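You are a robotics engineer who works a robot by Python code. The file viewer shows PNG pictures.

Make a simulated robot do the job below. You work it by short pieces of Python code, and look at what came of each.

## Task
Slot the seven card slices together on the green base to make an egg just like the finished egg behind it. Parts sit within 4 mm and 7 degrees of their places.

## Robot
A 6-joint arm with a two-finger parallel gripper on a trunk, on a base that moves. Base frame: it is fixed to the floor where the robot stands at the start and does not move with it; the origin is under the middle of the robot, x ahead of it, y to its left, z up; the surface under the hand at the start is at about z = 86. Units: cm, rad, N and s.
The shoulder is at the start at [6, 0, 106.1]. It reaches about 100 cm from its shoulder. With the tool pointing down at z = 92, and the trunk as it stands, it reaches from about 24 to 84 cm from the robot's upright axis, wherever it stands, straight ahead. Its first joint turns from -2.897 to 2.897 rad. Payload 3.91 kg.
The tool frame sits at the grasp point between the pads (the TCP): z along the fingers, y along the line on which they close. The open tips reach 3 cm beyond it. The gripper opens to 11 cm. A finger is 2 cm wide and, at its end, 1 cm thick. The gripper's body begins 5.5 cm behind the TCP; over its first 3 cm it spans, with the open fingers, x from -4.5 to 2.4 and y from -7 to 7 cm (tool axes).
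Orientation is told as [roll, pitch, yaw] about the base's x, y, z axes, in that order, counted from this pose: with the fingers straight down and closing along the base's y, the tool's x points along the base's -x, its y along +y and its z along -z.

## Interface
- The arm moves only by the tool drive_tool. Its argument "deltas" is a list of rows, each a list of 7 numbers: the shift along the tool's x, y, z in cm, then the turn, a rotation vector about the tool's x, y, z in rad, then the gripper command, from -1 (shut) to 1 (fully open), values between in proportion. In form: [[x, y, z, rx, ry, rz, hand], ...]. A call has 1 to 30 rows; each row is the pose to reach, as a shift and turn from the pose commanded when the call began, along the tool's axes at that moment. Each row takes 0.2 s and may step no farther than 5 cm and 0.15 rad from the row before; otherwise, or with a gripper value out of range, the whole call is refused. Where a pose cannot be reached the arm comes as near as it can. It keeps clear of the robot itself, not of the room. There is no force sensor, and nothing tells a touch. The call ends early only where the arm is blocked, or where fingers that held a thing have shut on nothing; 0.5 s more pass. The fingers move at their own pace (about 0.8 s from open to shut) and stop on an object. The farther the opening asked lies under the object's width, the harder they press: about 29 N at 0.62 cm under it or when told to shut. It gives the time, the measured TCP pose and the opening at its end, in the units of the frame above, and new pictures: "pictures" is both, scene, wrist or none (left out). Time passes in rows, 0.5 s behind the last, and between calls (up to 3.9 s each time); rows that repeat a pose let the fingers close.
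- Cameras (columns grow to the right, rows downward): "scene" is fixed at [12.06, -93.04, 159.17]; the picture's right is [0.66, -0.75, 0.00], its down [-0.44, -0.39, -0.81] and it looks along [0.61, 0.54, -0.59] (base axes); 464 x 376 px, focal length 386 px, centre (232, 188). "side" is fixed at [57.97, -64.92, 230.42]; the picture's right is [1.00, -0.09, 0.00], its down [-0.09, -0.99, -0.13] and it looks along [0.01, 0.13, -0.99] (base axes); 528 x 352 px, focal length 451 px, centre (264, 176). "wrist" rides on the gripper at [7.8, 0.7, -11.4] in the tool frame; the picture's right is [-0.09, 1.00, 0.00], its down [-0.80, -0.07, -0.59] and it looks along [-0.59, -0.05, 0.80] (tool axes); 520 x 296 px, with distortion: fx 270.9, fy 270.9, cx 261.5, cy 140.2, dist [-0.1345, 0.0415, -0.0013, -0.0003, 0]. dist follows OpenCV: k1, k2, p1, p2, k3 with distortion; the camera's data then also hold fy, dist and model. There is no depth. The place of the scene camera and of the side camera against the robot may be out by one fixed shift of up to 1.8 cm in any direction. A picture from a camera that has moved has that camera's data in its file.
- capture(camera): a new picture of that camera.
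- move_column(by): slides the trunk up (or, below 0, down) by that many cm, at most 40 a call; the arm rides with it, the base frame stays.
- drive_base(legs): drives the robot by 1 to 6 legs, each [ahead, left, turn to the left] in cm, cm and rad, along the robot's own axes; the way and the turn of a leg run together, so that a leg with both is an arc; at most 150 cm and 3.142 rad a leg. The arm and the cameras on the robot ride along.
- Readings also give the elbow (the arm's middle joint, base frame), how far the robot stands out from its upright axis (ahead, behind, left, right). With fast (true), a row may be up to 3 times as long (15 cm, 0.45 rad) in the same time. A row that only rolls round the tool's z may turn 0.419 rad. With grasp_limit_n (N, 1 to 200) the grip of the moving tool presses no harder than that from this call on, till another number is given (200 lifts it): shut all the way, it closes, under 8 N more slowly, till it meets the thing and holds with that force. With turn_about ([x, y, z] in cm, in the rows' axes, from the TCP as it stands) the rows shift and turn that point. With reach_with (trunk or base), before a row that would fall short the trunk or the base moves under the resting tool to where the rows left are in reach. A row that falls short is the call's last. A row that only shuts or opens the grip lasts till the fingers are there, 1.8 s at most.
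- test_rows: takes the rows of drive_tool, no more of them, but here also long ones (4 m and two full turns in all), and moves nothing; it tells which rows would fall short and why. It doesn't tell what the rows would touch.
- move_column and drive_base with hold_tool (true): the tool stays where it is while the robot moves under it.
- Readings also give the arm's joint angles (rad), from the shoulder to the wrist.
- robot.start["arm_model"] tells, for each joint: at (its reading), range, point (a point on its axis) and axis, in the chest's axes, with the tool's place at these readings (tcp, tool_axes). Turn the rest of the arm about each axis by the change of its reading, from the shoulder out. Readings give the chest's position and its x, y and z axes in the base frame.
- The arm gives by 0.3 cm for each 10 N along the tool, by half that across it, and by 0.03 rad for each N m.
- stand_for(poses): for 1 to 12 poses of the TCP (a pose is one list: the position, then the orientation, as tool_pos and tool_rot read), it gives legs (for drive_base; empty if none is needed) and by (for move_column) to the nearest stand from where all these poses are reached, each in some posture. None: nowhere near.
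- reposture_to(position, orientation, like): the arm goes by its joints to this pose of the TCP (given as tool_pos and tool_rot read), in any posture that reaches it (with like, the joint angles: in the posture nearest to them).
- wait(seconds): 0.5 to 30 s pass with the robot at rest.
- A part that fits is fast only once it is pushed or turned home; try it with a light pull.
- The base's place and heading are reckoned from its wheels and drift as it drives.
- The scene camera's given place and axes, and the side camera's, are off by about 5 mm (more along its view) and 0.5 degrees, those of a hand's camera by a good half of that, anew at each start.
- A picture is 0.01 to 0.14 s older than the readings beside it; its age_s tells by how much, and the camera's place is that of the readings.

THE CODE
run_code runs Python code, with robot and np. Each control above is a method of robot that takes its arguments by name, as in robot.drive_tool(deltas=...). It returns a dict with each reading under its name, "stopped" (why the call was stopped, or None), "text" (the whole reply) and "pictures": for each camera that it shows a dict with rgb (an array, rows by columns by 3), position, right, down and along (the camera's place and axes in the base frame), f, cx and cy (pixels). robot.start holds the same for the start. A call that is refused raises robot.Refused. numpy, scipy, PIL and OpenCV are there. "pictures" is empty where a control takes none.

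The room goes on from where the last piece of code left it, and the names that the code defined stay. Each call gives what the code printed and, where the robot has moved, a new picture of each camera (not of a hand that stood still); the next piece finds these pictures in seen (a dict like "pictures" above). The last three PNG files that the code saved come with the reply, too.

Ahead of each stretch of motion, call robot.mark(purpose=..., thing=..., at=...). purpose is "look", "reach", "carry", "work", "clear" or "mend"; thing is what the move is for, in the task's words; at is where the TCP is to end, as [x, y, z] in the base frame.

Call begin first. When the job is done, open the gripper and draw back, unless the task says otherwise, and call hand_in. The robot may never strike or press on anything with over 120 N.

Request:
begin()

```text
The code runs in /workdir/runs/start0.
t: 0.0
tool_pos: [49.91, 9.45, 112.75]
tool_rot: [-0.001, -0.002, 0.001]
finger_gap: 10.99
joint angles: [-0.358, 0.375, 0.0, 1.475, 0.0, 1.292, 0.358]
elbow: [16.69, 4.04, 147.69]
trunk travel left (down, up): [-47.6, 6.4]
robot x, y, heading: [0.34, -0.1, -0.003]
stands out: [54.5, 28.0, 28.0, 28.0]
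chest position: [0.07, 0.03, 106.14]
chest axes: [[1.0, 0.0, -0.0008], [0.0, 1.0, -0.0004], [0.0008, 0.0004, 1.0]]
at 0 s; pictures: scene, wrist, side
```

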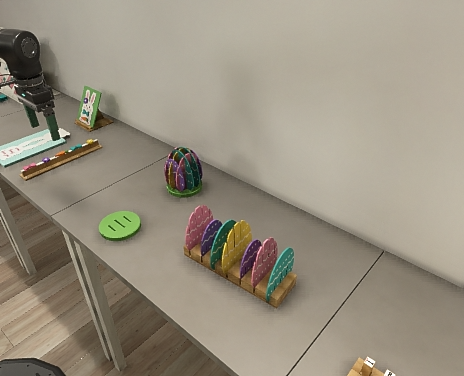

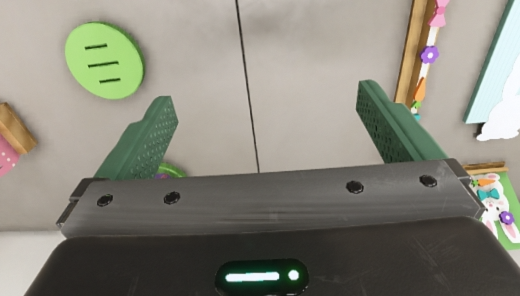

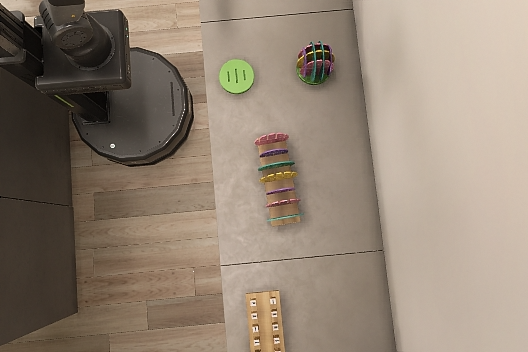

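```python
import cv2
from PIL import Image
print(robot.start.keys())
P=robot.start['pictures']
for k,v in P.items():
    print(k,{a:(b if a!='rgb' else b.shape) for a,b in v.items()})
print(robot.start['arm_model'])
def crop(img,x0,y0,x1,y1,s,name):
    c=img[y0:y1,x0:x1]
    c=cv2.resize(c,None,fx=s,fy=s,interpolation=cv2.INTER_CUBIC)
    Image.fromarray(c).save(name)
crop(P['scene']['rgb'],90,135,310,315,5,'a.png')
crop(P['side']['rgb'],205,30,355,240,5,'b.png')
crop(P['scene']['rgb'],155,140,215,205,14,'c.png')
```

```text
dict_keys(['stopped', 'text', 't', 'tool_pos', 'tool_rot', 'finger_gap', 'joint angles', 'elbow', 'trunk travel left (down, up)', 'robot x, y, heading', 'stands out', 'chest position', 'chest axes', 'pictures', 'arm_model'])
scene {'position': array([ 12.06, -93.04, 159.17]), 'right': array([ 0.6628, -0.7488,  0.    ]), 'down': array([-0.4401, -0.3896, -0.809 ]), 'along': array([ 0.6058,  0.5363, -0.5877]), 'f': 385.7, 'cx': 232.0, 'cy': 188.0, 'age_s': 0.067, 'rgb': (376, 464, 3)}
wrist {'position': array([ 42.23,  10.16, 124.02]), 'right': array([ 0.088 ,  0.9961, -0.0013]), 'down': array([ 0.8011, -0.07  ,  0.5943]), 'along': array([ 0.592 , -0.0533, -0.8042]), 'f': 270.9, 'cx': 261.5, 'cy': 140.2, 'fy': 270.9, 'dist': array([-0.1345,  0.0415, -0.0013, -0.0003,  0.    ]), 'model': 'radial', 'age_s': 0.019, 'rgb': (296, 520, 3)}
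side {'position': array([ 57.97, -64.92, 230.42]), 'right': array([ 0.996 , -0.0899,  0.    ]), 'down': array([-0.0892, -0.9879, -0.1265]), 'along': array([ 0.0114,  0.126 , -0.992 ]), 'f': 451.3, 'cx': 264.0, 'cy': 176.0, 'age_s': 0.077, 'rgb': (352, 528, 3)}
{'at': [-0.35709, 0.3749, 0.0, 1.47498, 0.0, 1.29172, 0.35709], 'range': [[-2.86234, 2.86234], [-1.46608, 2.05949], [0.0, 0.0], [0.03491, 2.6529], [-2.86234, 2.86234], [-2.00713, 2.00713], [-3.00197, 3.00197]], 'point': [[5.93, -0.03, -17.98], [5.92, -0.04, 0.02], [10.34, 1.61, 12.02], [16.28, 3.82, 41.87], [25.37, 7.21, 33.9], [49.7, 9.34, 27.18], [49.71, 9.35, 20.18]], 'axis': [[0.0008, 0.0004, -1.0], [-0.3495, 0.9369, 0.0001], [0.0, 0.0, 0.0], [-0.3495, 0.9369, 0.0001], [0.9009, 0.3361, -0.2746], [-0.3495, 0.9369, 0.0001], [0.0007, 0.0003, -1.0]], 'slides': [False, False, False, False, False, False, False], 'tcp': [49.72, 9.35, 6.68], 'tool_axes': [[-1.0, 0.0, -0.0007], [0.0, 1.0, 0.0003], [0.0007, 0.0003, -1.0]]}
at 0 s; pictures: a.png, b.png, c.png
```

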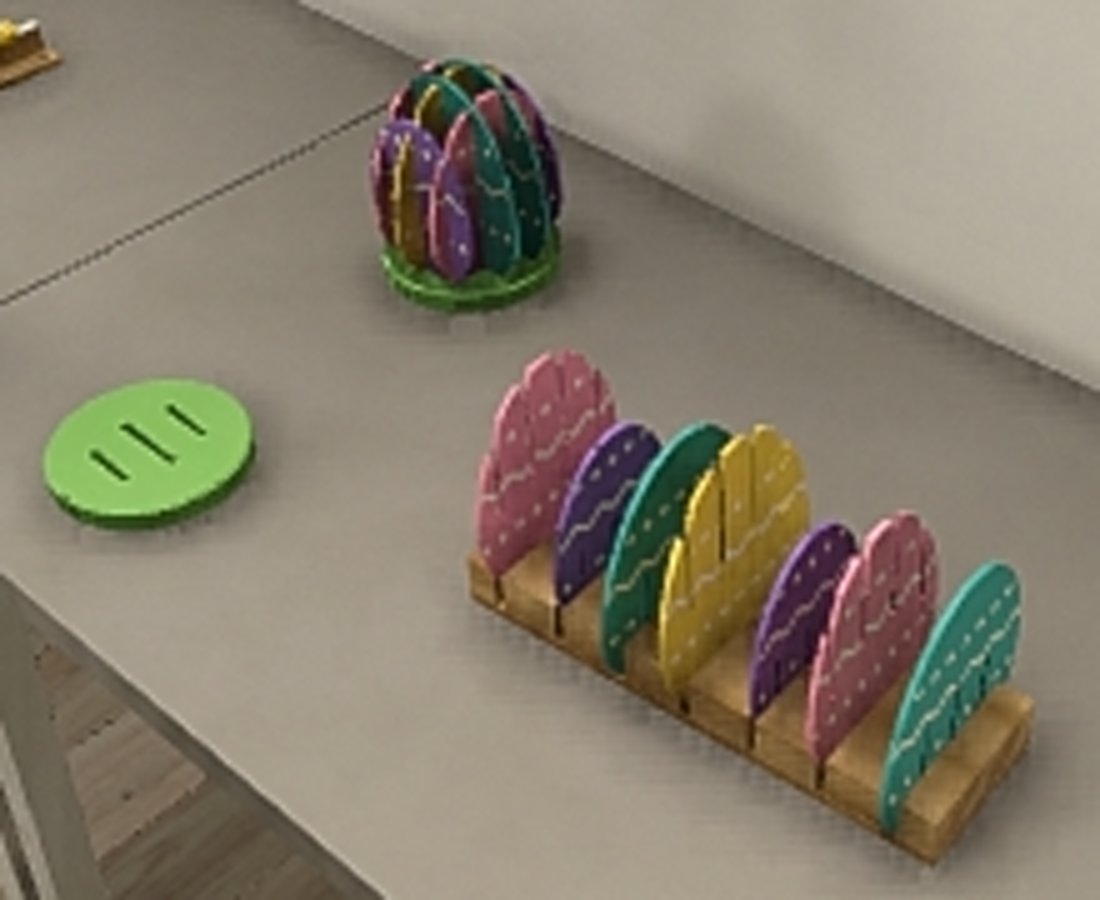

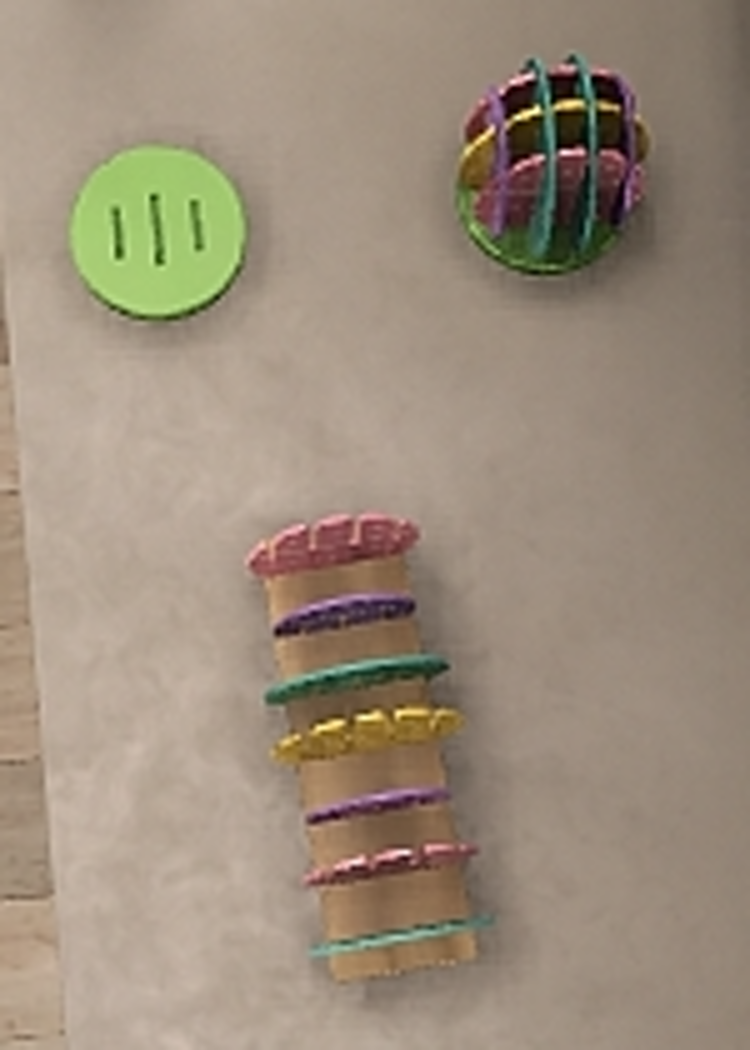

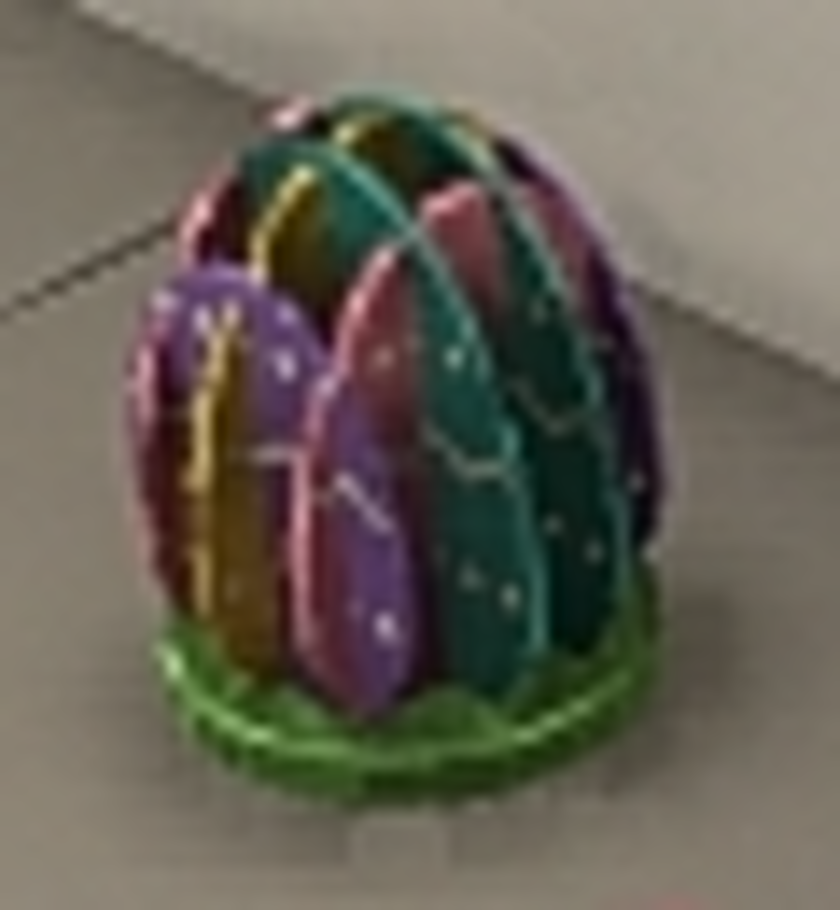

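```python
import time
t0=time.time()
def cap(cam,n=1):
    acc=None
    for i in range(n):
        r=robot.capture(camera=cam)
        p=r['pictures'][cam]
        a=p['rgb'].astype(np.float32)
        if acc is None: acc=a; first=a
        else: acc=acc+a
    p=dict(p); p['avg']=acc/n; p['diff']=float(np.abs(a-first).mean())
    return p,r
S0={}
for c in ['scene','side','wrist']:
    S0[c],r=cap(c,6)
    print(c,S0[c]['diff'],time.time()-t0, S0[c]['position'])
print(r['text'])
def u8(a): return np.clip(a+0.5,0,255).astype(np.uint8)
crop(u8(S0['scene']['avg']),175,195,305,315,8,'a.png')
crop(u8(S0['side']['avg']),210,35,345,105,8,'b.png')
crop(u8(S0['wrist']['avg']),50,10,160,110,9,'c.png')
```

```text
scene 0.7999683022499084 3.440639019012451 [ 12.06 -93.04 159.17]
side 0.7998253107070923 6.330054998397827 [ 57.97 -64.92 230.42]
wrist 2.7455105781555176 9.88734745979309 [ 42.23  10.16 124.02]
taken
at 0 s; pictures: a.png, b.png, c.png
```

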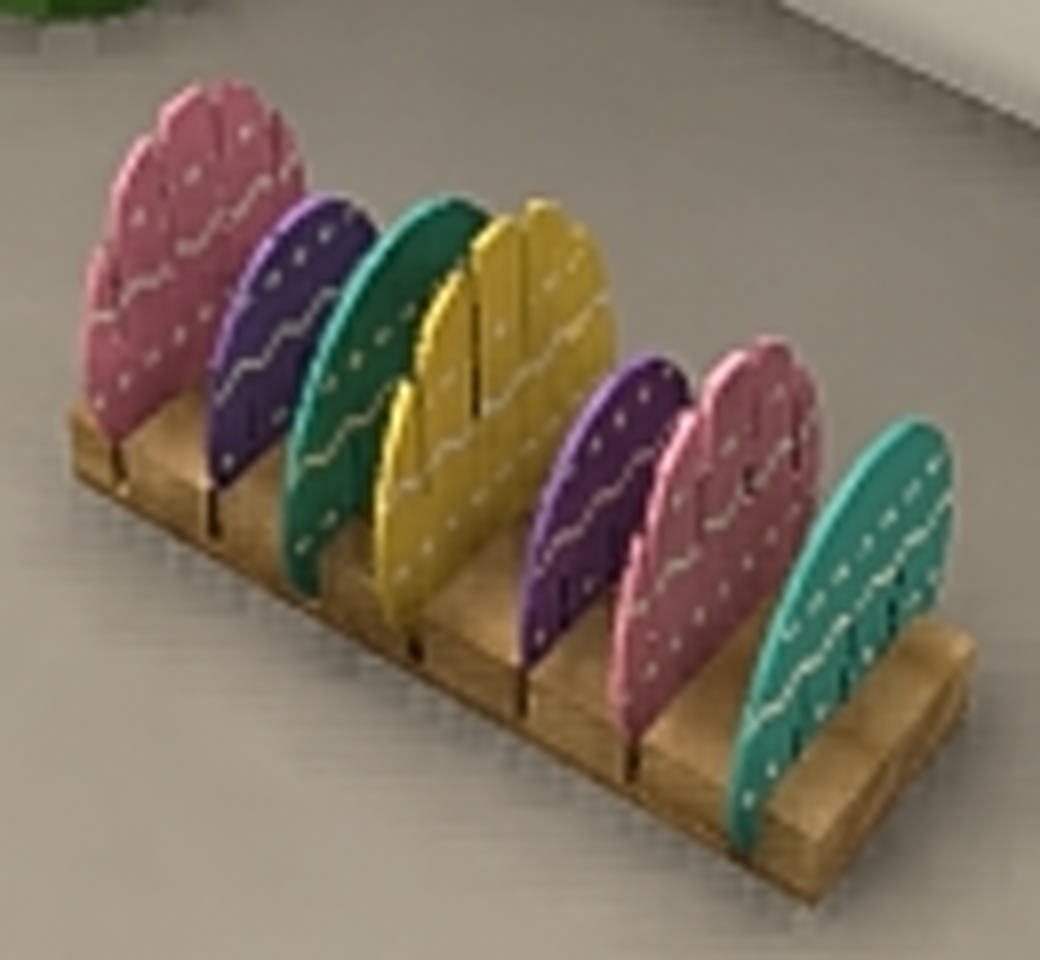

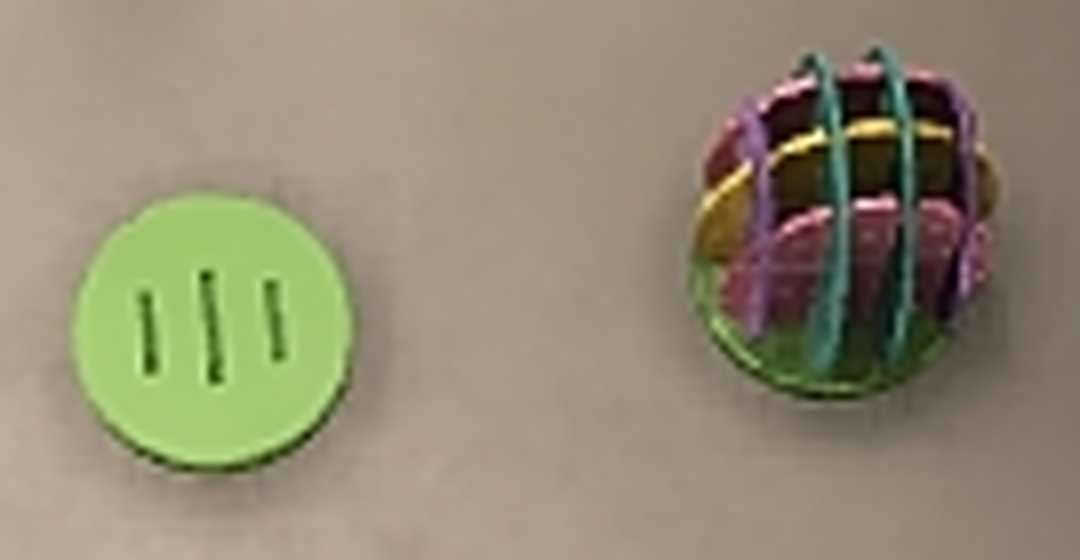

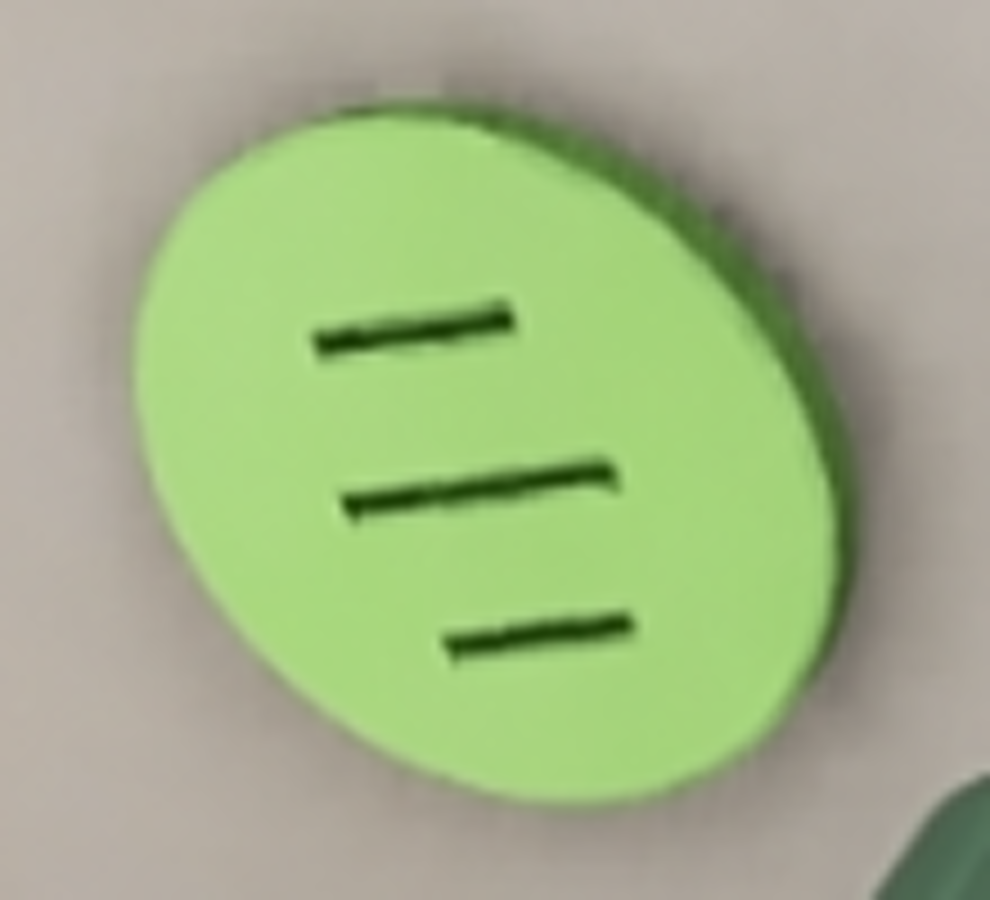

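```python
from scipy.spatial.transform import Rotation as Rot
from scipy.optimize import least_squares
np.set_printoptions(precision=3,suppress=True,linewidth=150)
def Kof(c): return np.array([[c['f'],0,c['cx']],[0,c.get('fy',c['f']),c['cy']],[0,0,1.]])
def Rof(c): return np.array([c['right'],c['down'],c['along']],float)
def ray(c,uv):
    uv=np.array(uv,float).reshape(-1,1,2)
    d=np.array(c.get('dist',np.zeros(5)),float)
    n=cv2.undistortPointsIter(uv,Kof(c),d,None,None,(3,50,1e-9)).reshape(-1,2)
    v=np.c_[n,np.ones(len(n))]@Rof(c)
    return v/np.linalg.norm(v,axis=1,keepdims=True)
def proj(c,X):
    X=np.array(X,float).reshape(-1,3)
    q=(X-c['position'])@Rof(c).T
    x=q[:,0]/q[:,2];y=q[:,1]/q[:,2]
    k1,k2,p1,p2,k3=c.get('dist',np.zeros(5))
    r2=x*x+y*y; f=1+k1*r2+k2*r2*r2+k3*r2**3
    xd=x*f+2*p1*x*y+p2*(r2+2*x*x); yd=y*f+p1*(r2+2*y*y)+2*p2*x*y
    return np.c_[c['f']*xd+c['cx'],c.get('fy',c['f'])*yd+c['cy']]
def onz(c,uv,z):
    v=ray(c,uv); t=(z-c['position'][2])/v[:,2]
    return c['position']+v*t[:,None]
def tri(obs):
    A=np.zeros((3,3));b=np.zeros(3)
    for c,uv in obs:
        v=ray(c,uv)[0]; M=np.eye(3)-np.outer(v,v); A+=M; b+=M@c['position']
    X=np.linalg.solve(A,b)
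    return X,[float(np.linalg.norm(np.cross(ray(c,uv)[0],X-c['position']))) for c,uv in obs]
def un(px,x0,y0,s): # crop px -> image px (pixel-centre index)
    px=np.array(px,float); return (px+0.5)/s-0.5+np.array([x0,y0])
sc,sd,wr=S0['scene'],S0['side'],S0['wrist']
b_sc=un([148,443],90,135,5); b_sd=un([211,327],210,35,8); b_wr=un([483,490],50,10,9)
print('base',tri([(sc,b_sc),(sd,b_sd)]),tri([(wr,b_wr),(sd,b_sd)]),tri([(wr,b_wr),(sc,b_sc)]))
for z in (86,87,87.5,88):
    print(z,onz(sc,b_sc,z),onz(sd,b_sd,z),onz(wr,b_wr,z))
print(onz(wr,un([[315,346],[514,318],[345,508],[617,472],[446,648],[634,623]],50,10,9),87.3))
print(onz(sd,un([[145,290],[151,377],[206,270],[216,385],[270,279],[279,363],[72,328],[352,328]],210,35,8),87.3))
tops_sc=[[215,82],[325,197],[445,197],[520,205],[652,357],[755,340],[915,420]]
tops_sd=[[335,517],[347,596],[358,660],[372,715],[380,793],[394,852],[402,934]]
for a,b in zip(tops_sc,tops_sd):
    print(tri([(sc,un(a,175,195,8)),(sd,un(b,205,30,5))]))
print('rack corners')
print(tri([(sc,un([818,838],175,195,8)),(sd,un([333,981],205,30,5))]))
print(tri([(sc,un([975,640],175,195,8)),(sd,un([479,959],205,30,5))]))
print(onz(sc,un([[815,905],[72,472]],175,195,8),86))
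print('egg top',tri([(sc,un([370,95],155,140,14)),(sd,un([908,122],210,35,8))]))
```

```text
base (array([ 53.572, -12.058,  84.982]), [0.30129637360991196, 0.30129637360991657]) (array([ 53.284, -13.212,  88.554]), [0.18352205878147057, 0.18352205878145353]) (array([ 53.192, -14.23 ,  86.839]), [0.42608018060547, 0.4260801806054717])
86 [[ 53.183 -13.432  86.   ]] [[ 53.376 -12.217  86.   ]] [[ 53.889 -14.946  86.   ]]
87 [[ 52.621 -14.52   87.   ]] [[ 53.408 -12.582  87.   ]] [[ 53.583 -14.286  87.   ]]
87.5 [[ 52.34  -15.064  87.5  ]] [[ 53.424 -12.764  87.5  ]] [[ 53.429 -13.955  87.5  ]]
88 [[ 52.059 -15.608  88.   ]] [[ 53.44  -12.947  88.   ]] [[ 53.276 -13.625  88.   ]]
[[ 50.846 -15.933  87.3  ]
 [ 50.858 -12.427  87.3  ]
 [ 53.484 -16.627  87.3  ]
 [ 53.483 -11.68   87.3  ]
 [ 56.084 -15.917  87.3  ]
 [ 56.042 -12.383  87.3  ]]
[[ 50.84  -10.871  87.3  ]
 [ 50.789 -14.593  87.3  ]
 [ 53.413 -10.244  87.3  ]
 [ 53.419 -15.171  87.3  ]
 [ 56.007 -10.865  87.3  ]
 [ 56.074 -14.472  87.3  ]
 [ 47.72  -12.22   87.3  ]
 [ 59.19  -13.255  87.3  ]]
(array([ 63.426, -36.193,  98.754]), [0.8254758376063881, 0.825475837606376])
(array([ 63.772, -40.557,  96.26 ]), [0.8208888903957305, 0.8208888903957202])
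(array([ 64.066, -45.066,  98.675]), [1.0204800973848467, 1.0204800973848467])
(array([ 64.301, -48.287,  99.981]), [0.6586617085610594, 0.6586617085610682])
(array([ 64.619, -52.791,  96.562]), [0.9317270688070095, 0.9317270688069982])
(array([ 64.862, -56.411,  99.288]), [0.7433074102452154, 0.7433074102452275])
(array([ 64.964, -61.437,  99.449]), [1.006730680882873, 1.0067306808828569])
rack corners
(array([ 60.678, -63.071,  87.014]), [0.42933344662670403, 0.42933344662671014])
(array([ 69.925, -62.398,  86.938]), [0.27943526272839686, 0.2794352627283996])
[[ 59.656 -64.327  86.   ]
 [ 57.236 -36.125  86.   ]]
egg top (array([ 80.86 , -10.902,  98.398]), [0.17175566491277164, 0.17175566491278194])
at 0 s; pictures: none, as the robot has not moved
```

```python
poses=[[65,-62,99,0,0,0.06],[65,-62,118,0,0,0.06],[63.4,-37,118,0,0,0.06],[51,-14,100,0,0,1.57],[56,-14,118,0,0,1.57],[53.5,-10,118,0,0,0],[53.5,-10,97,0,0,0]]
print(robot.stand_for(poses=poses)['text'])
crop(u8(S0['wrist']['avg']),80,70,200,200,8,'a.png')
crop(u8(S0['wrist']['avg']),340,60,470,180,8,'b.png')
crop(u8(S0['scene']['avg']),0,20,90,150,8,'c.png')
```

```text
legs: [[22.5, -22.5, 0.0]]
by: 0.0
at 0 s; pictures: scene, wrist, side, a.png, b.png, c.png
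```

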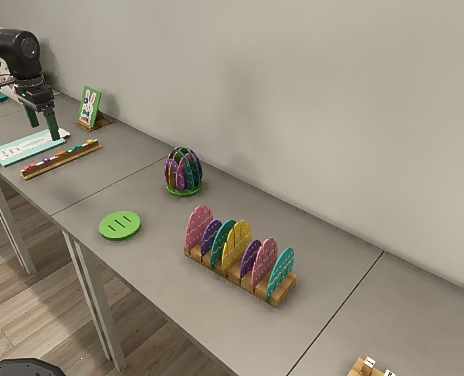

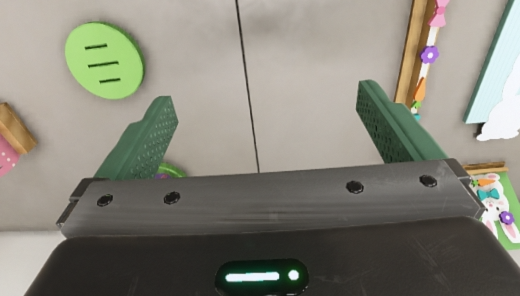

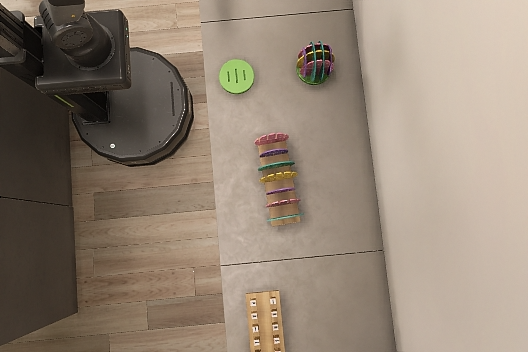

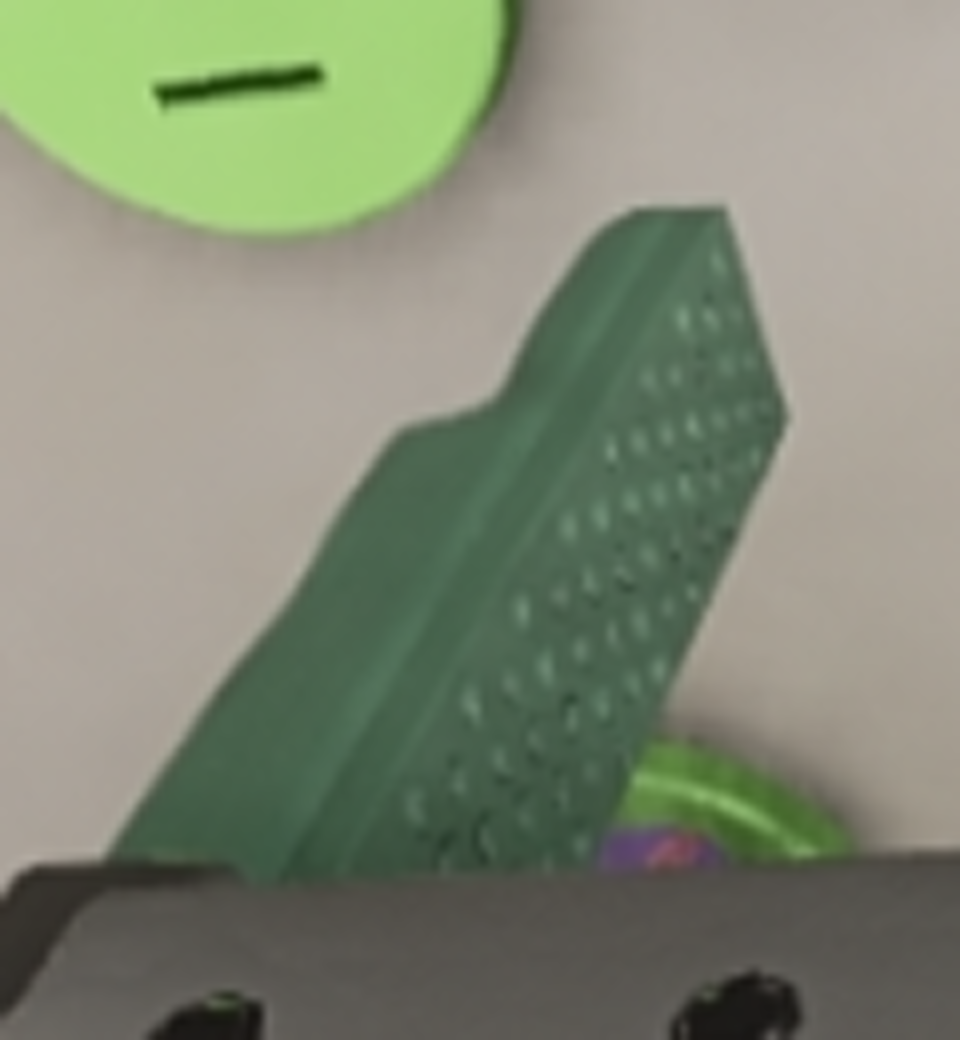

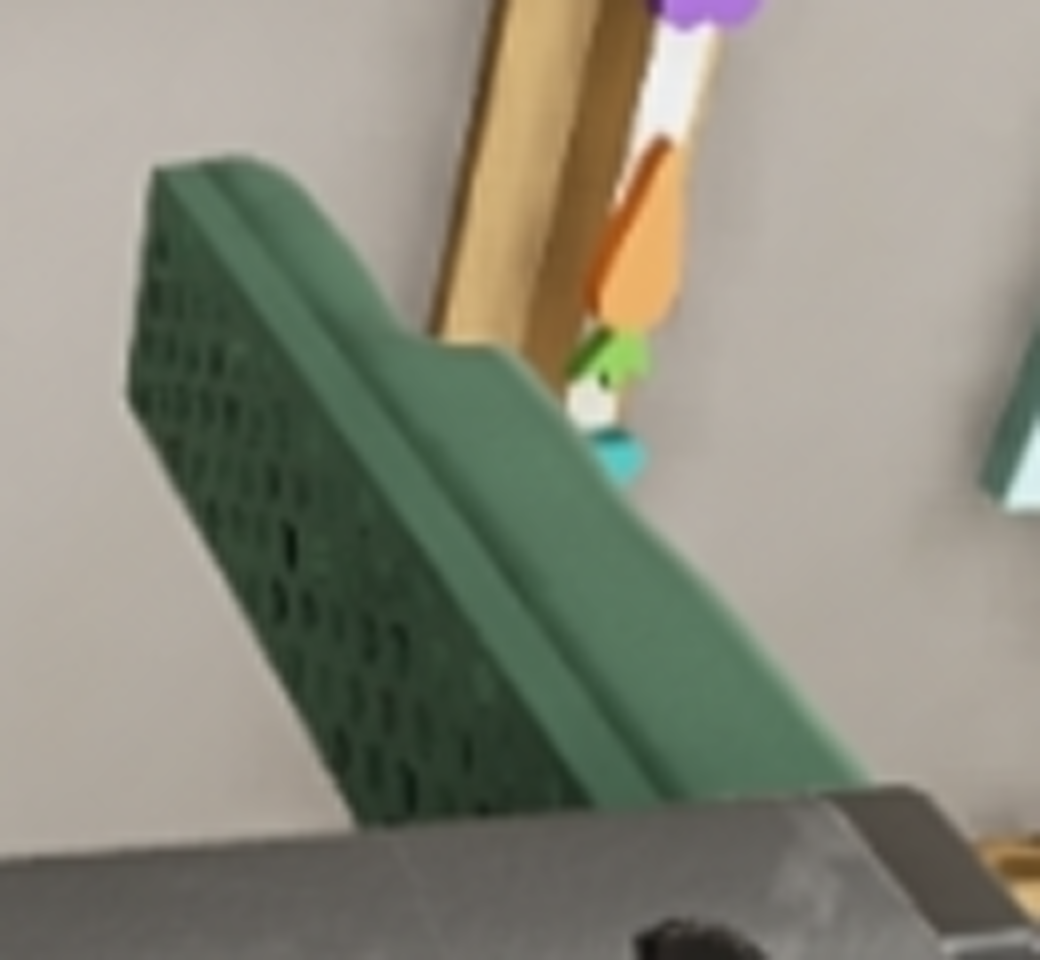

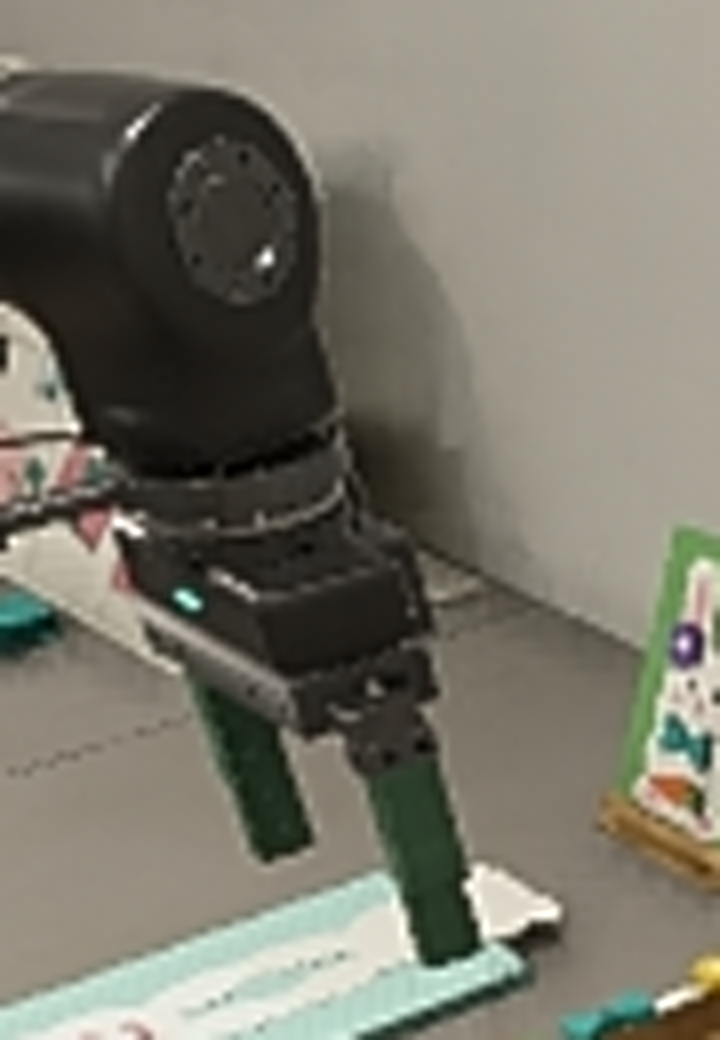

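```python
R0=np.diag([-1.,1,-1])
def Rtool(rpy): return Rot.from_euler('xyz',rpy).as_matrix()@R0
def rpy_of(R): return Rot.from_matrix(R@R0.T).as_euler('xyz')
st=robot.start
p0=np.array(st['tool_pos']);Rs=Rtool(st['tool_rot'])
print(st['tool_pos'],st['tool_rot'],st['joint angles'])
def row_to(p0,Rs,p,R,g): return list(Rs.T@(np.array(p)-p0))+list(Rot.from_matrix(Rs.T@R).as_rotvec())+[g]
for sh in ([0,-36],[5,-38]):
  for q in poses:
    pp=np.array(q[:3],float)-np.array(sh+[0])
    r=robot.test_rows(deltas=[row_to(p0,Rs,pp,Rtool(q[3:]),0)])
    print(sh,q,r['text'][:200])
# camera in tool frame
ct=Rs.T@(wr['position']-p0); Rc=Rof(wr)@Rs
print(ct,Rc)
wt=dict(wr); wt['position']=ct; wt['right'],wt['down'],wt['along']=Rc
def onplane(c,uv,n,d):
    v=ray(c,uv); n=np.array(n,float); t=(d-c['position']@n)/(v@n); return c['position']+v*t[:,None]
print(onplane(wt,un([[725,207],[790,415],[335,875],[597,865]],80,70,8),[0,1,0],-5.5))
print(onplane(wt,un([[155,168],[127,395],[600,808],[358,827]],340,60,8),[0,1,0],5.5))
print(onplane(wt,un([[725,207],[635,208],[590,240],[497,398],[400,432],[290,600],[110,855]],80,70,8),[1,0,0],1))
print(onplane(wt,un([[155,168],[240,155],[295,180],[400,325],[500,345],[630,505],[870,785]],340,60,8),[1,0,0],1))
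print(onz(sd,[[203,22],[222,265]],86))
```

```text
[49.91, 9.45, 112.75] [-0.001, -0.002, 0.001] [-0.358, 0.375, 0.0, 1.475, 0.0, 1.292, 0.358]
[0, -36] [65, -62, 99, 0, 0, 0.06] every row is in reach
[0, -36] [65, -62, 118, 0, 0, 0.06] every row is in reach
[0, -36] [63.4, -37, 118, 0, 0, 0.06] every row is in reach
[0, -36] [51, -14, 100, 0, 0, 1.57] every row is in reach
[0, -36] [56, -14, 118, 0, 0, 1.57] every row is in reach
[0, -36] [53.5, -10, 118, 0, 0, 0] every row is in reach
[0, -36] [53.5, -10, 97, 0, 0, 0] every row is in reach
[5, -38] [65, -62, 99, 0, 0, 0.06] every row is in reach
[5, -38] [65, -62, 118, 0, 0, 0.06] every row is in reach
[5, -38] [63.4, -37, 118, 0, 0, 0.06] every row is in reach
[5, -38] [51, -14, 100, 0, 0, 1.57] every row is in reach
[5, -38] [56, -14, 118, 0, 0, 1.57] every row is in reach
[5, -38] [53.5, -10, 118, 0, 0, 0] every row is in reach
[5, -38] [53.5, -10, 97, 0, 0, 0] every row is in reach
[  7.657   0.706 -11.286] [[-0.089  0.996  0.   ]
 [-0.802 -0.071 -0.593]
 [-0.59  -0.053  0.805]]
[[ 0.77  -5.5    3.379]
 [-1.126 -5.5    3.398]
 [ 0.795 -5.5   -3.857]
 [-1.218 -5.5   -1.707]]
[[ 1.225  5.5    2.362]
 [-0.584  5.5    2.381]
 [ 1.262  5.5   -4.416]
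 [-0.632  5.5   -2.374]]
[[ 1.    -5.293  2.889]
 [ 1.    -6.04   3.025]
 [ 1.    -6.236  2.557]
 [ 1.    -6.13   0.368]
 [ 1.    -6.68   0.044]
 [ 1.    -6.628 -1.74 ]
 [ 1.    -6.668 -3.852]]
[[ 1.     5.668  2.84 ]
 [ 1.     6.329  2.967]
 [ 1.     6.57   2.503]
 [ 1.     6.488  0.37 ]
 [ 1.     6.996  0.046]
 [ 1.     6.966 -1.753]
 [ 1.     7.013 -4.133]]
[[ 43.847   7.418  86.   ]
 [ 43.927 -73.505  86.   ]]
at 0 s; pictures: scene, wrist, side
```

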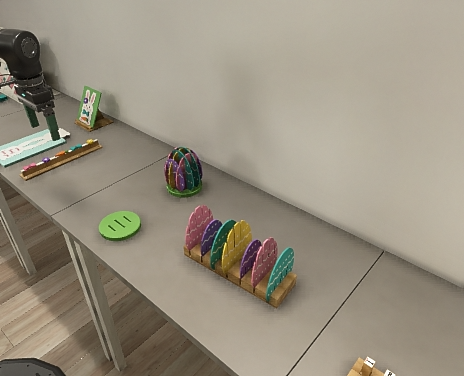

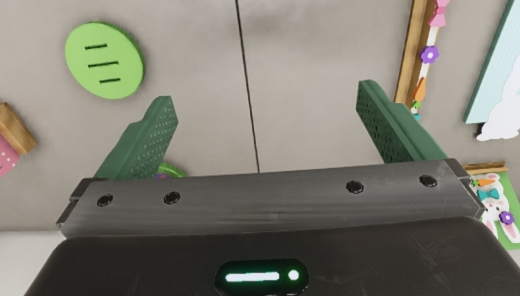

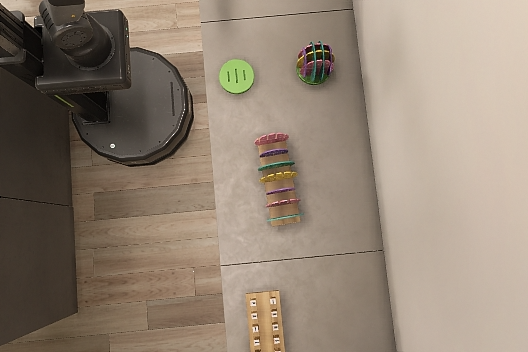

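```python
robot.mark(purpose="reach",thing="card slices in the rack",at=[53.9,-28.5,112.75])
r=robot.drive_base(legs=[[4,-38,0]])
print(r['text'])
LOG=[]
def snap(tag,r,n=4,cams=('wrist','scene','side')):
    e={'tag':tag,'r':{k:v for k,v in r.items() if k!='pictures'}}
    for c in cams:
        e[c],_=cap(c,n if c=='wrist' else 1)
    LOG.append(e)
    R=Rtool(r['tool_rot']);w=e['wrist']
    print(len(LOG)-1,tag,'tool',r['tool_pos'],r['tool_rot'],'gap',r['finger_gap'],'cam in tool',R.T@(w['position']-np.array(r['tool_pos'])))
    return e
e=snap('stand',r)
crop(u8(e['wrist']['avg']),0,0,520,200,3,'a.png')
```

```text
t: 2.5
tool_pos: [54.12, -28.94, 112.63]
tool_rot: [-0.001, 0.002, -0.005]
finger_gap: 10.99
joint angles: [-0.358, 0.375, 0.0, 1.475, 0.0, 1.293, 0.356]
elbow: [20.79, -34.09, 148.01]
trunk travel left (down, up): [-47.6, 6.4]
robot x, y, heading: [3.82, -37.77, -0.005]
stands out: [54.5, 28.0, 28.0, 28.0]
chest position: [4.38, -38.06, 106.1]
chest axes: [[1.0, -0.0058, -0.0007], [0.0058, 1.0, -0.0008], [0.0007, 0.0008, 1.0]]
0 stand tool [54.12, -28.94, 112.63] [-0.001, 0.002, -0.005] gap 10.99 cam in tool [  7.607   0.701 -11.486]
at 3 s; pictures: scene, wrist, side, a.png
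```

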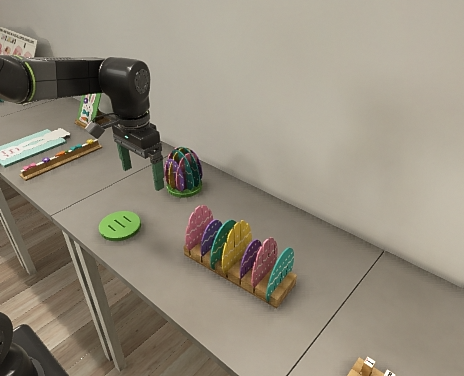

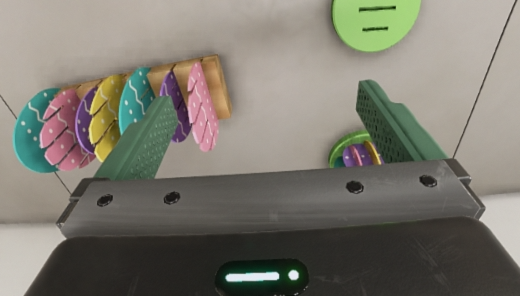

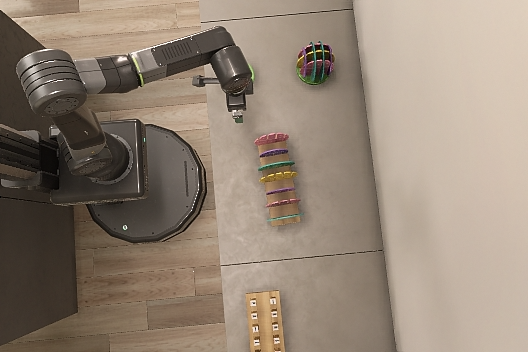

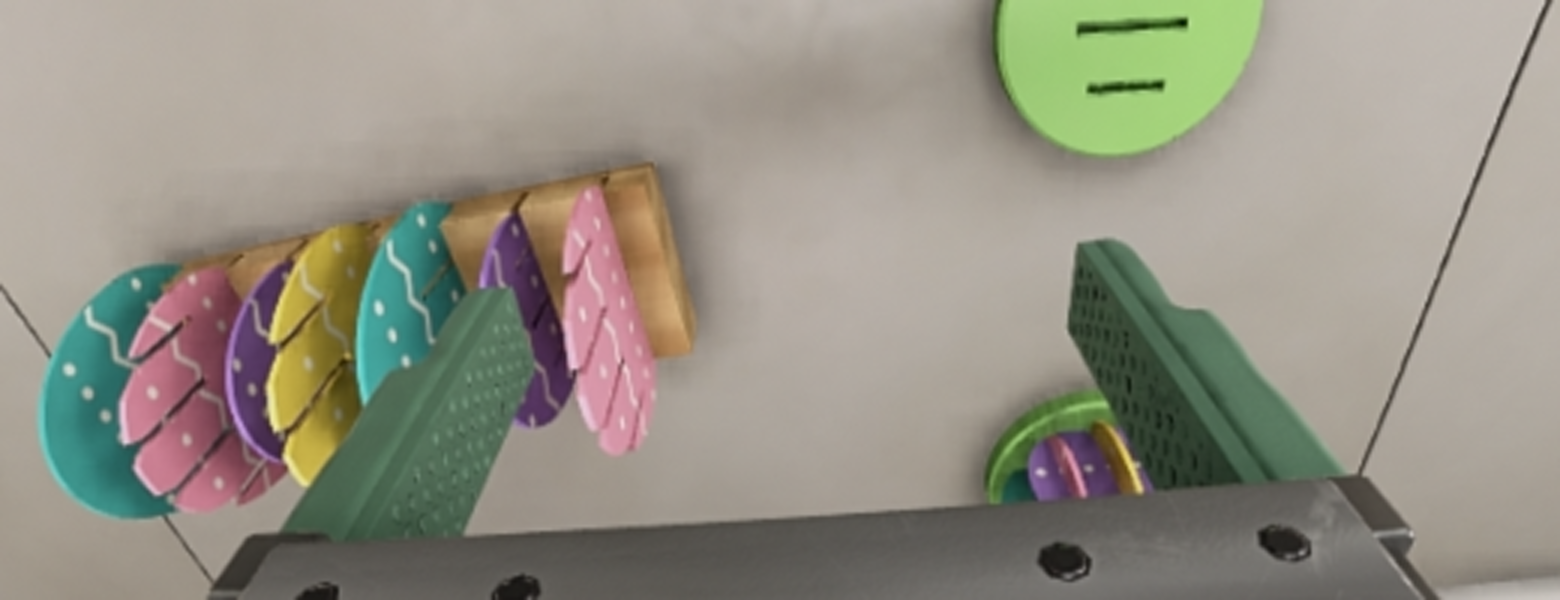

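```python
w0=LOG[0]['wrist']
print(w0['position'],Rof(w0)); print(wr['position'],Rof(wr))
print(seen['wrist']['position'],Rof(seen['wrist']))
crop(u8(w0['avg']),140,45,240,160,9,'a.png')
crop(u8(w0['avg']),5,55,165,180,8,'b.png')
crop(u8(w0['avg']),325,0,430,60,10,'c.png')
```

```text
[ 46.54 -28.19 124.13] [[ 0.093  0.996 -0.003]
 [ 0.801 -0.073  0.594]
 [ 0.592 -0.058 -0.804]]
[ 42.23  10.16 124.02] [[ 0.088  0.996 -0.001]
 [ 0.801 -0.07   0.594]
 [ 0.592 -0.053 -0.804]]
[ 46.54 -28.19 124.13] [[ 0.093  0.996 -0.003]
 [ 0.801 -0.073  0.594]
 [ 0.592 -0.058 -0.804]]
at 3 s; pictures: a.png, b.png, c.png
```

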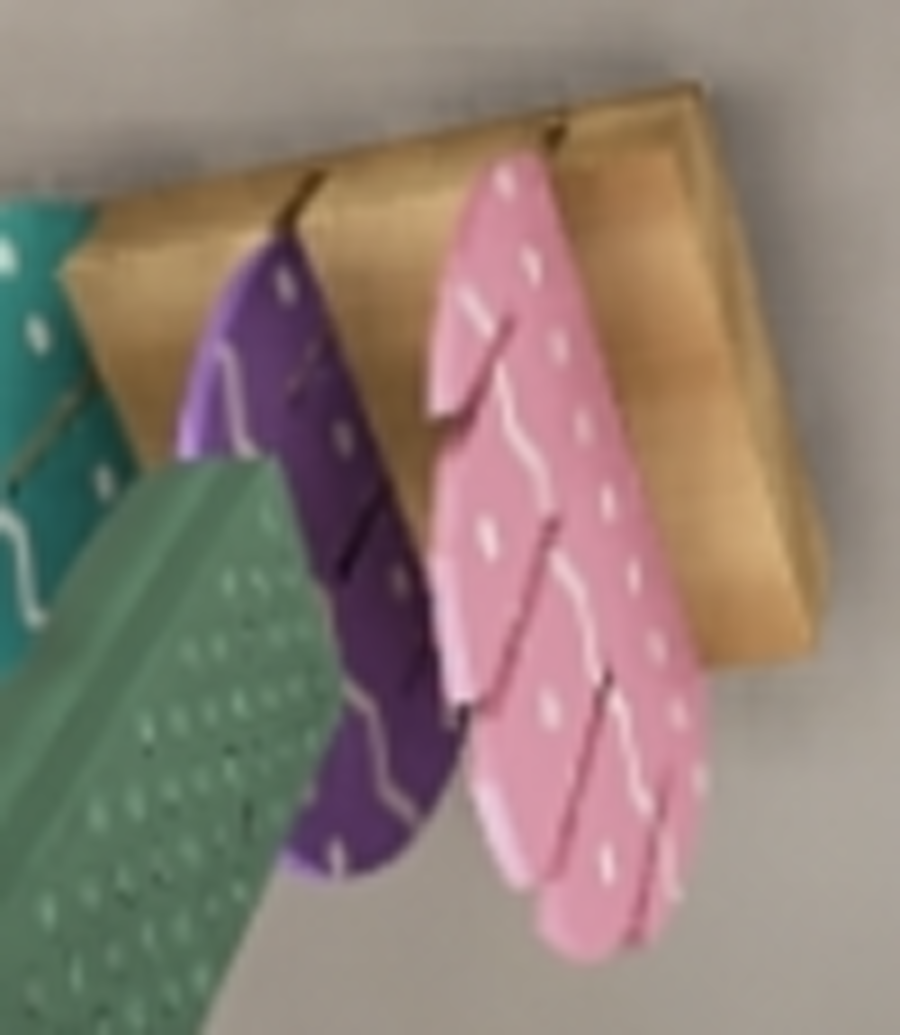

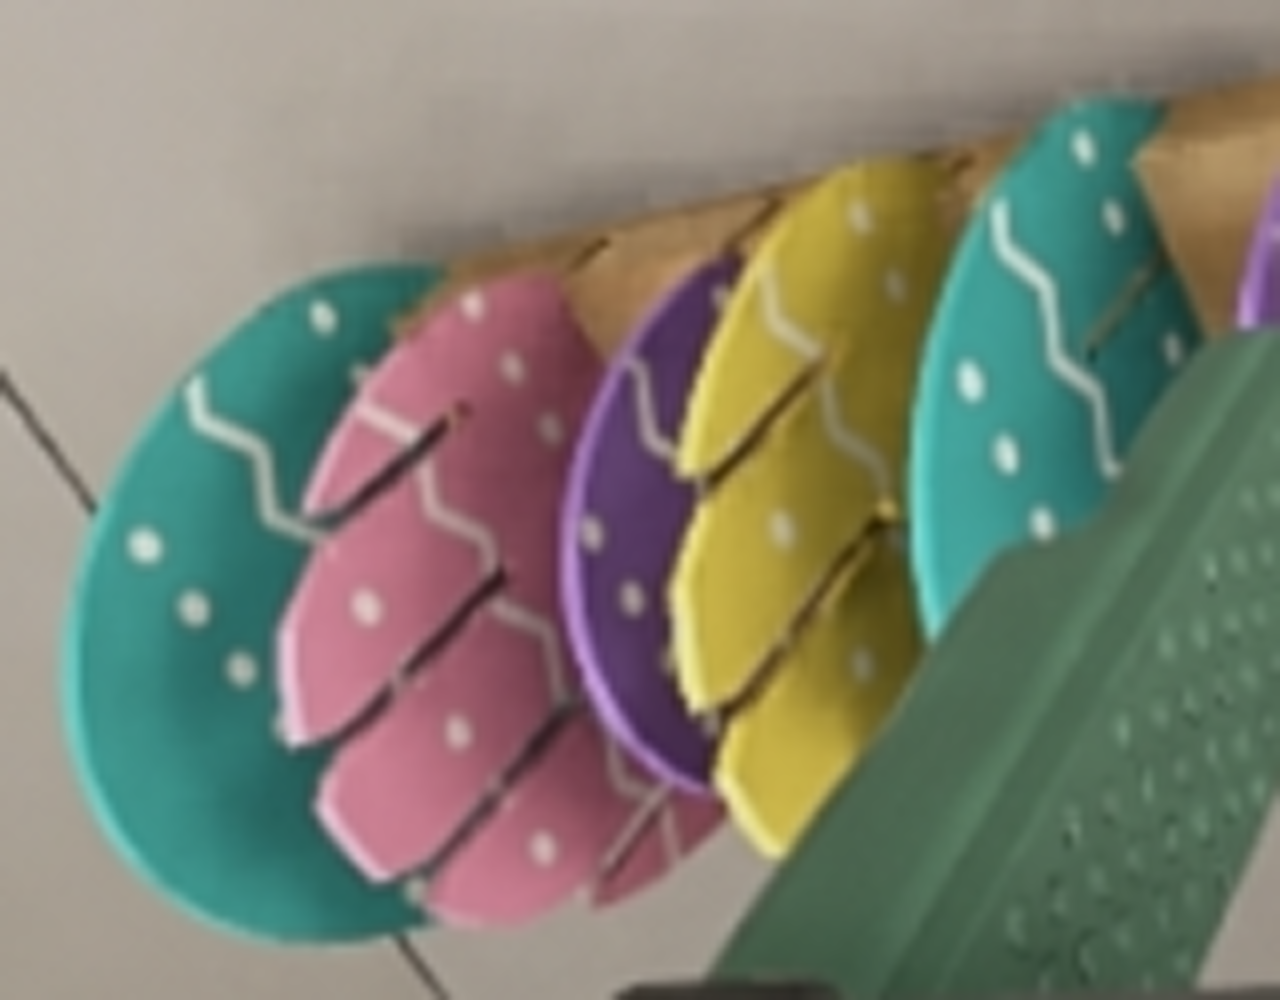

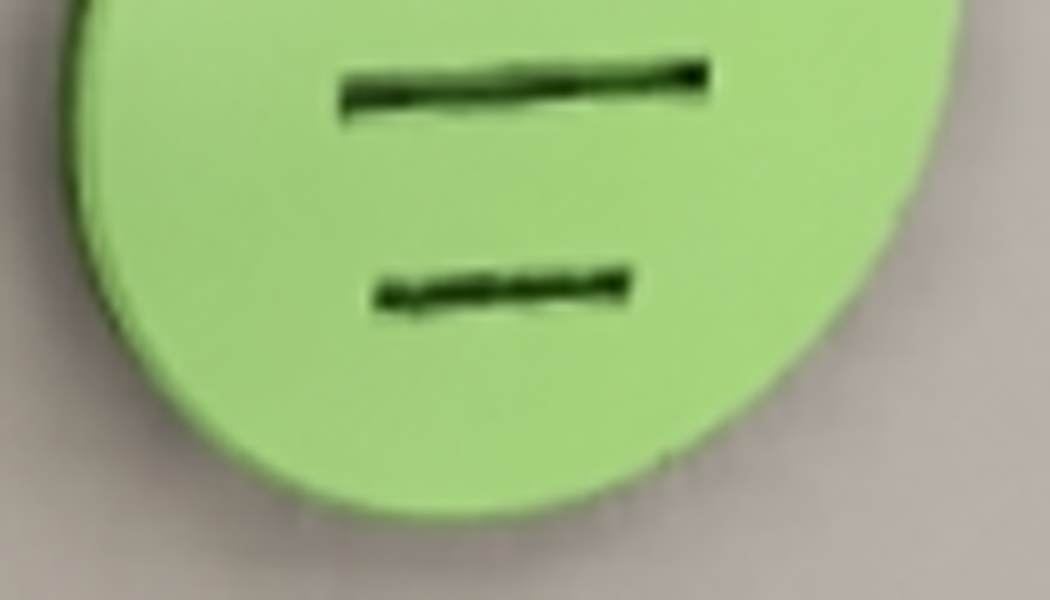

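```python
e_wr=un([[345,508],[617,472],[446,648],[634,623]],50,10,9)
e_w0=un([[340,98],[710,75],[374,299],[631,284]],325,0,10)
for a,b in zip(e_wr,e_w0): print(tri([(wr,a),(w0,b)]))
# rack corners in w0
print('bottom',onz(w0,un([[697,88],[828,565],[90,207]],140,45,9),86),onz(w0,un([[445,265]],5,55,8),86))
for z in (87.5,88,88.5): print('top',z,onz(w0,un([[680,150],[815,655],[60,270],[280,235]],140,45,9),z))
# table seam
sa=onz(wr,[[237,0],[259,172]],86); sb=onz(w0,un([[1548,5],[1361,472]],0,0,3),86); print(sa,sb)
print(onz(sd,[[203,22],[352,9]],86))
```

```text
(array([ 53.664, -16.524,  87.461]), [0.22126491934348747, 0.221264919343486])
(array([ 53.654, -11.625,  87.408]), [0.1961747736319333, 0.19617477363195582])
(array([ 56.268, -15.84 ,  87.444]), [0.22451515480320935, 0.22451515480320083])
(array([ 56.246, -12.324,  87.43 ]), [0.23837978670674626, 0.23837978670676752])
bottom [[ 58.737 -35.876  86.   ]
 [ 67.599 -35.126  86.   ]
 [ 59.576 -46.415  86.   ]] [[ 60.998 -62.788  86.   ]]
top 87.5 [[ 59.209 -36.016  87.5  ]
 [ 68.546 -35.365  87.5  ]
 [ 60.053 -46.548  87.5  ]
 [ 59.892 -42.715  87.5  ]]
top 88 [[ 59.036 -35.91   88.   ]
 [ 68.246 -35.267  88.   ]
 [ 59.869 -46.298  88.   ]
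 [ 59.71  -42.517  88.   ]]
top 88.5 [[ 58.863 -35.803  88.5  ]
 [ 67.945 -35.17   88.5  ]
 [ 59.684 -46.047  88.5  ]
 [ 59.528 -42.319  88.5  ]]
[[47.466  6.467 86.   ]
 [77.722  6.497 86.   ]] [[54.233  6.042 86.   ]
 [82.138  6.187 86.   ]]
[[43.847  7.418 86.   ]
 [94.43   7.51  86.   ]]
at 3 s; pictures: none, as the robot has not moved
```

```python
th=0.083; ur=np.array([np.cos(th),np.sin(th),0]); nr=np.array([-np.sin(th),np.cos(th),0])
c0=np.array([58.737,-35.876,86])
def rk(X): X=np.array(X)-c0; return np.c_[X@ur,X@nr,X[:,2]]
pts=np.r_[un([[680,150],[562,130],[552,150],[318,178],[280,232],[60,270]],140,45,9),un([[968,160],[778,200],[605,243]],5,55,8)]
print(rk(onplane(w0,pts,ur,c0@ur)))
print(rk(onplane(w0,un([[680,150],[815,655],[828,565]],140,45,9),nr,c0@nr)))
for off in (-2.3,-2.45):
  print(off)
  print(rk(onplane(w0,un([[503,180],[530,265],[558,345],[583,427],[608,502],[633,575],[656,645],[678,712],[700,775],[487,538],[549,708],[607,862],[512,315],[555,520],[610,675],[668,772],[470,780],[520,885]],140,45,9),nr,c0@nr+off)))
```

```text
[[  0.      0.16    2.904]
 [  0.     -2.097   0.844]
 [  0.     -2.082   1.75 ]
 [  0.     -6.233   0.839]
 [ -0.     -6.202   3.128]
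 [  0.    -10.051   2.809]
 [  0.    -14.301   0.804]
 [  0.    -18.542   0.707]
 [  0.    -22.391   0.983]]
[[ 0.217 -0.     2.241]
 [ 9.094  0.     2.742]
 [ 8.924  0.    -0.058]]
-2.3
[[-0.374 -2.3    3.89 ]
 [ 0.981 -2.3    3.903]
 [ 2.357 -2.3    3.798]
 [ 3.736 -2.3    3.872]
 [ 5.093 -2.3    3.841]
 [ 6.483 -2.3    3.782]
 [ 7.836 -2.3    3.777]
 [ 9.176 -2.3    3.778]
 [10.528 -2.3    3.713]
 [ 2.624 -2.3    9.405]
 [ 5.408 -2.3    9.387]
 [ 8.202 -2.3    9.322]
 [ 1.114 -2.3    5.437]
 [ 3.932 -2.3    6.536]
 [ 6.724 -2.3    6.451]
 [ 9.365 -2.3    5.295]
 [ 4.215 -2.3   12.881]
 [ 6.105 -2.3   12.626]]
-2.45
[[-0.222 -2.45   3.422]
 [ 1.152 -2.45   3.435]
 [ 2.547 -2.45   3.329]
 [ 3.944 -2.45   3.403]
 [ 5.32  -2.45   3.372]
 [ 6.729 -2.45   3.312]
 [ 8.1   -2.45   3.308]
 [ 9.459 -2.45   3.308]
 [10.83  -2.45   3.242]
 [ 2.817 -2.45   9.012]
 [ 5.64  -2.45   8.994]
 [ 8.472 -2.45   8.928]
 [ 1.287 -2.45   4.99 ]
 [ 4.144 -2.45   6.104]
 [ 6.973 -2.45   6.018]
 [ 9.65  -2.45   4.846]
 [ 4.43  -2.45  12.536]
 [ 6.346 -2.45  12.277]]
at 3 s; pictures: none, as the robot has not moved
```

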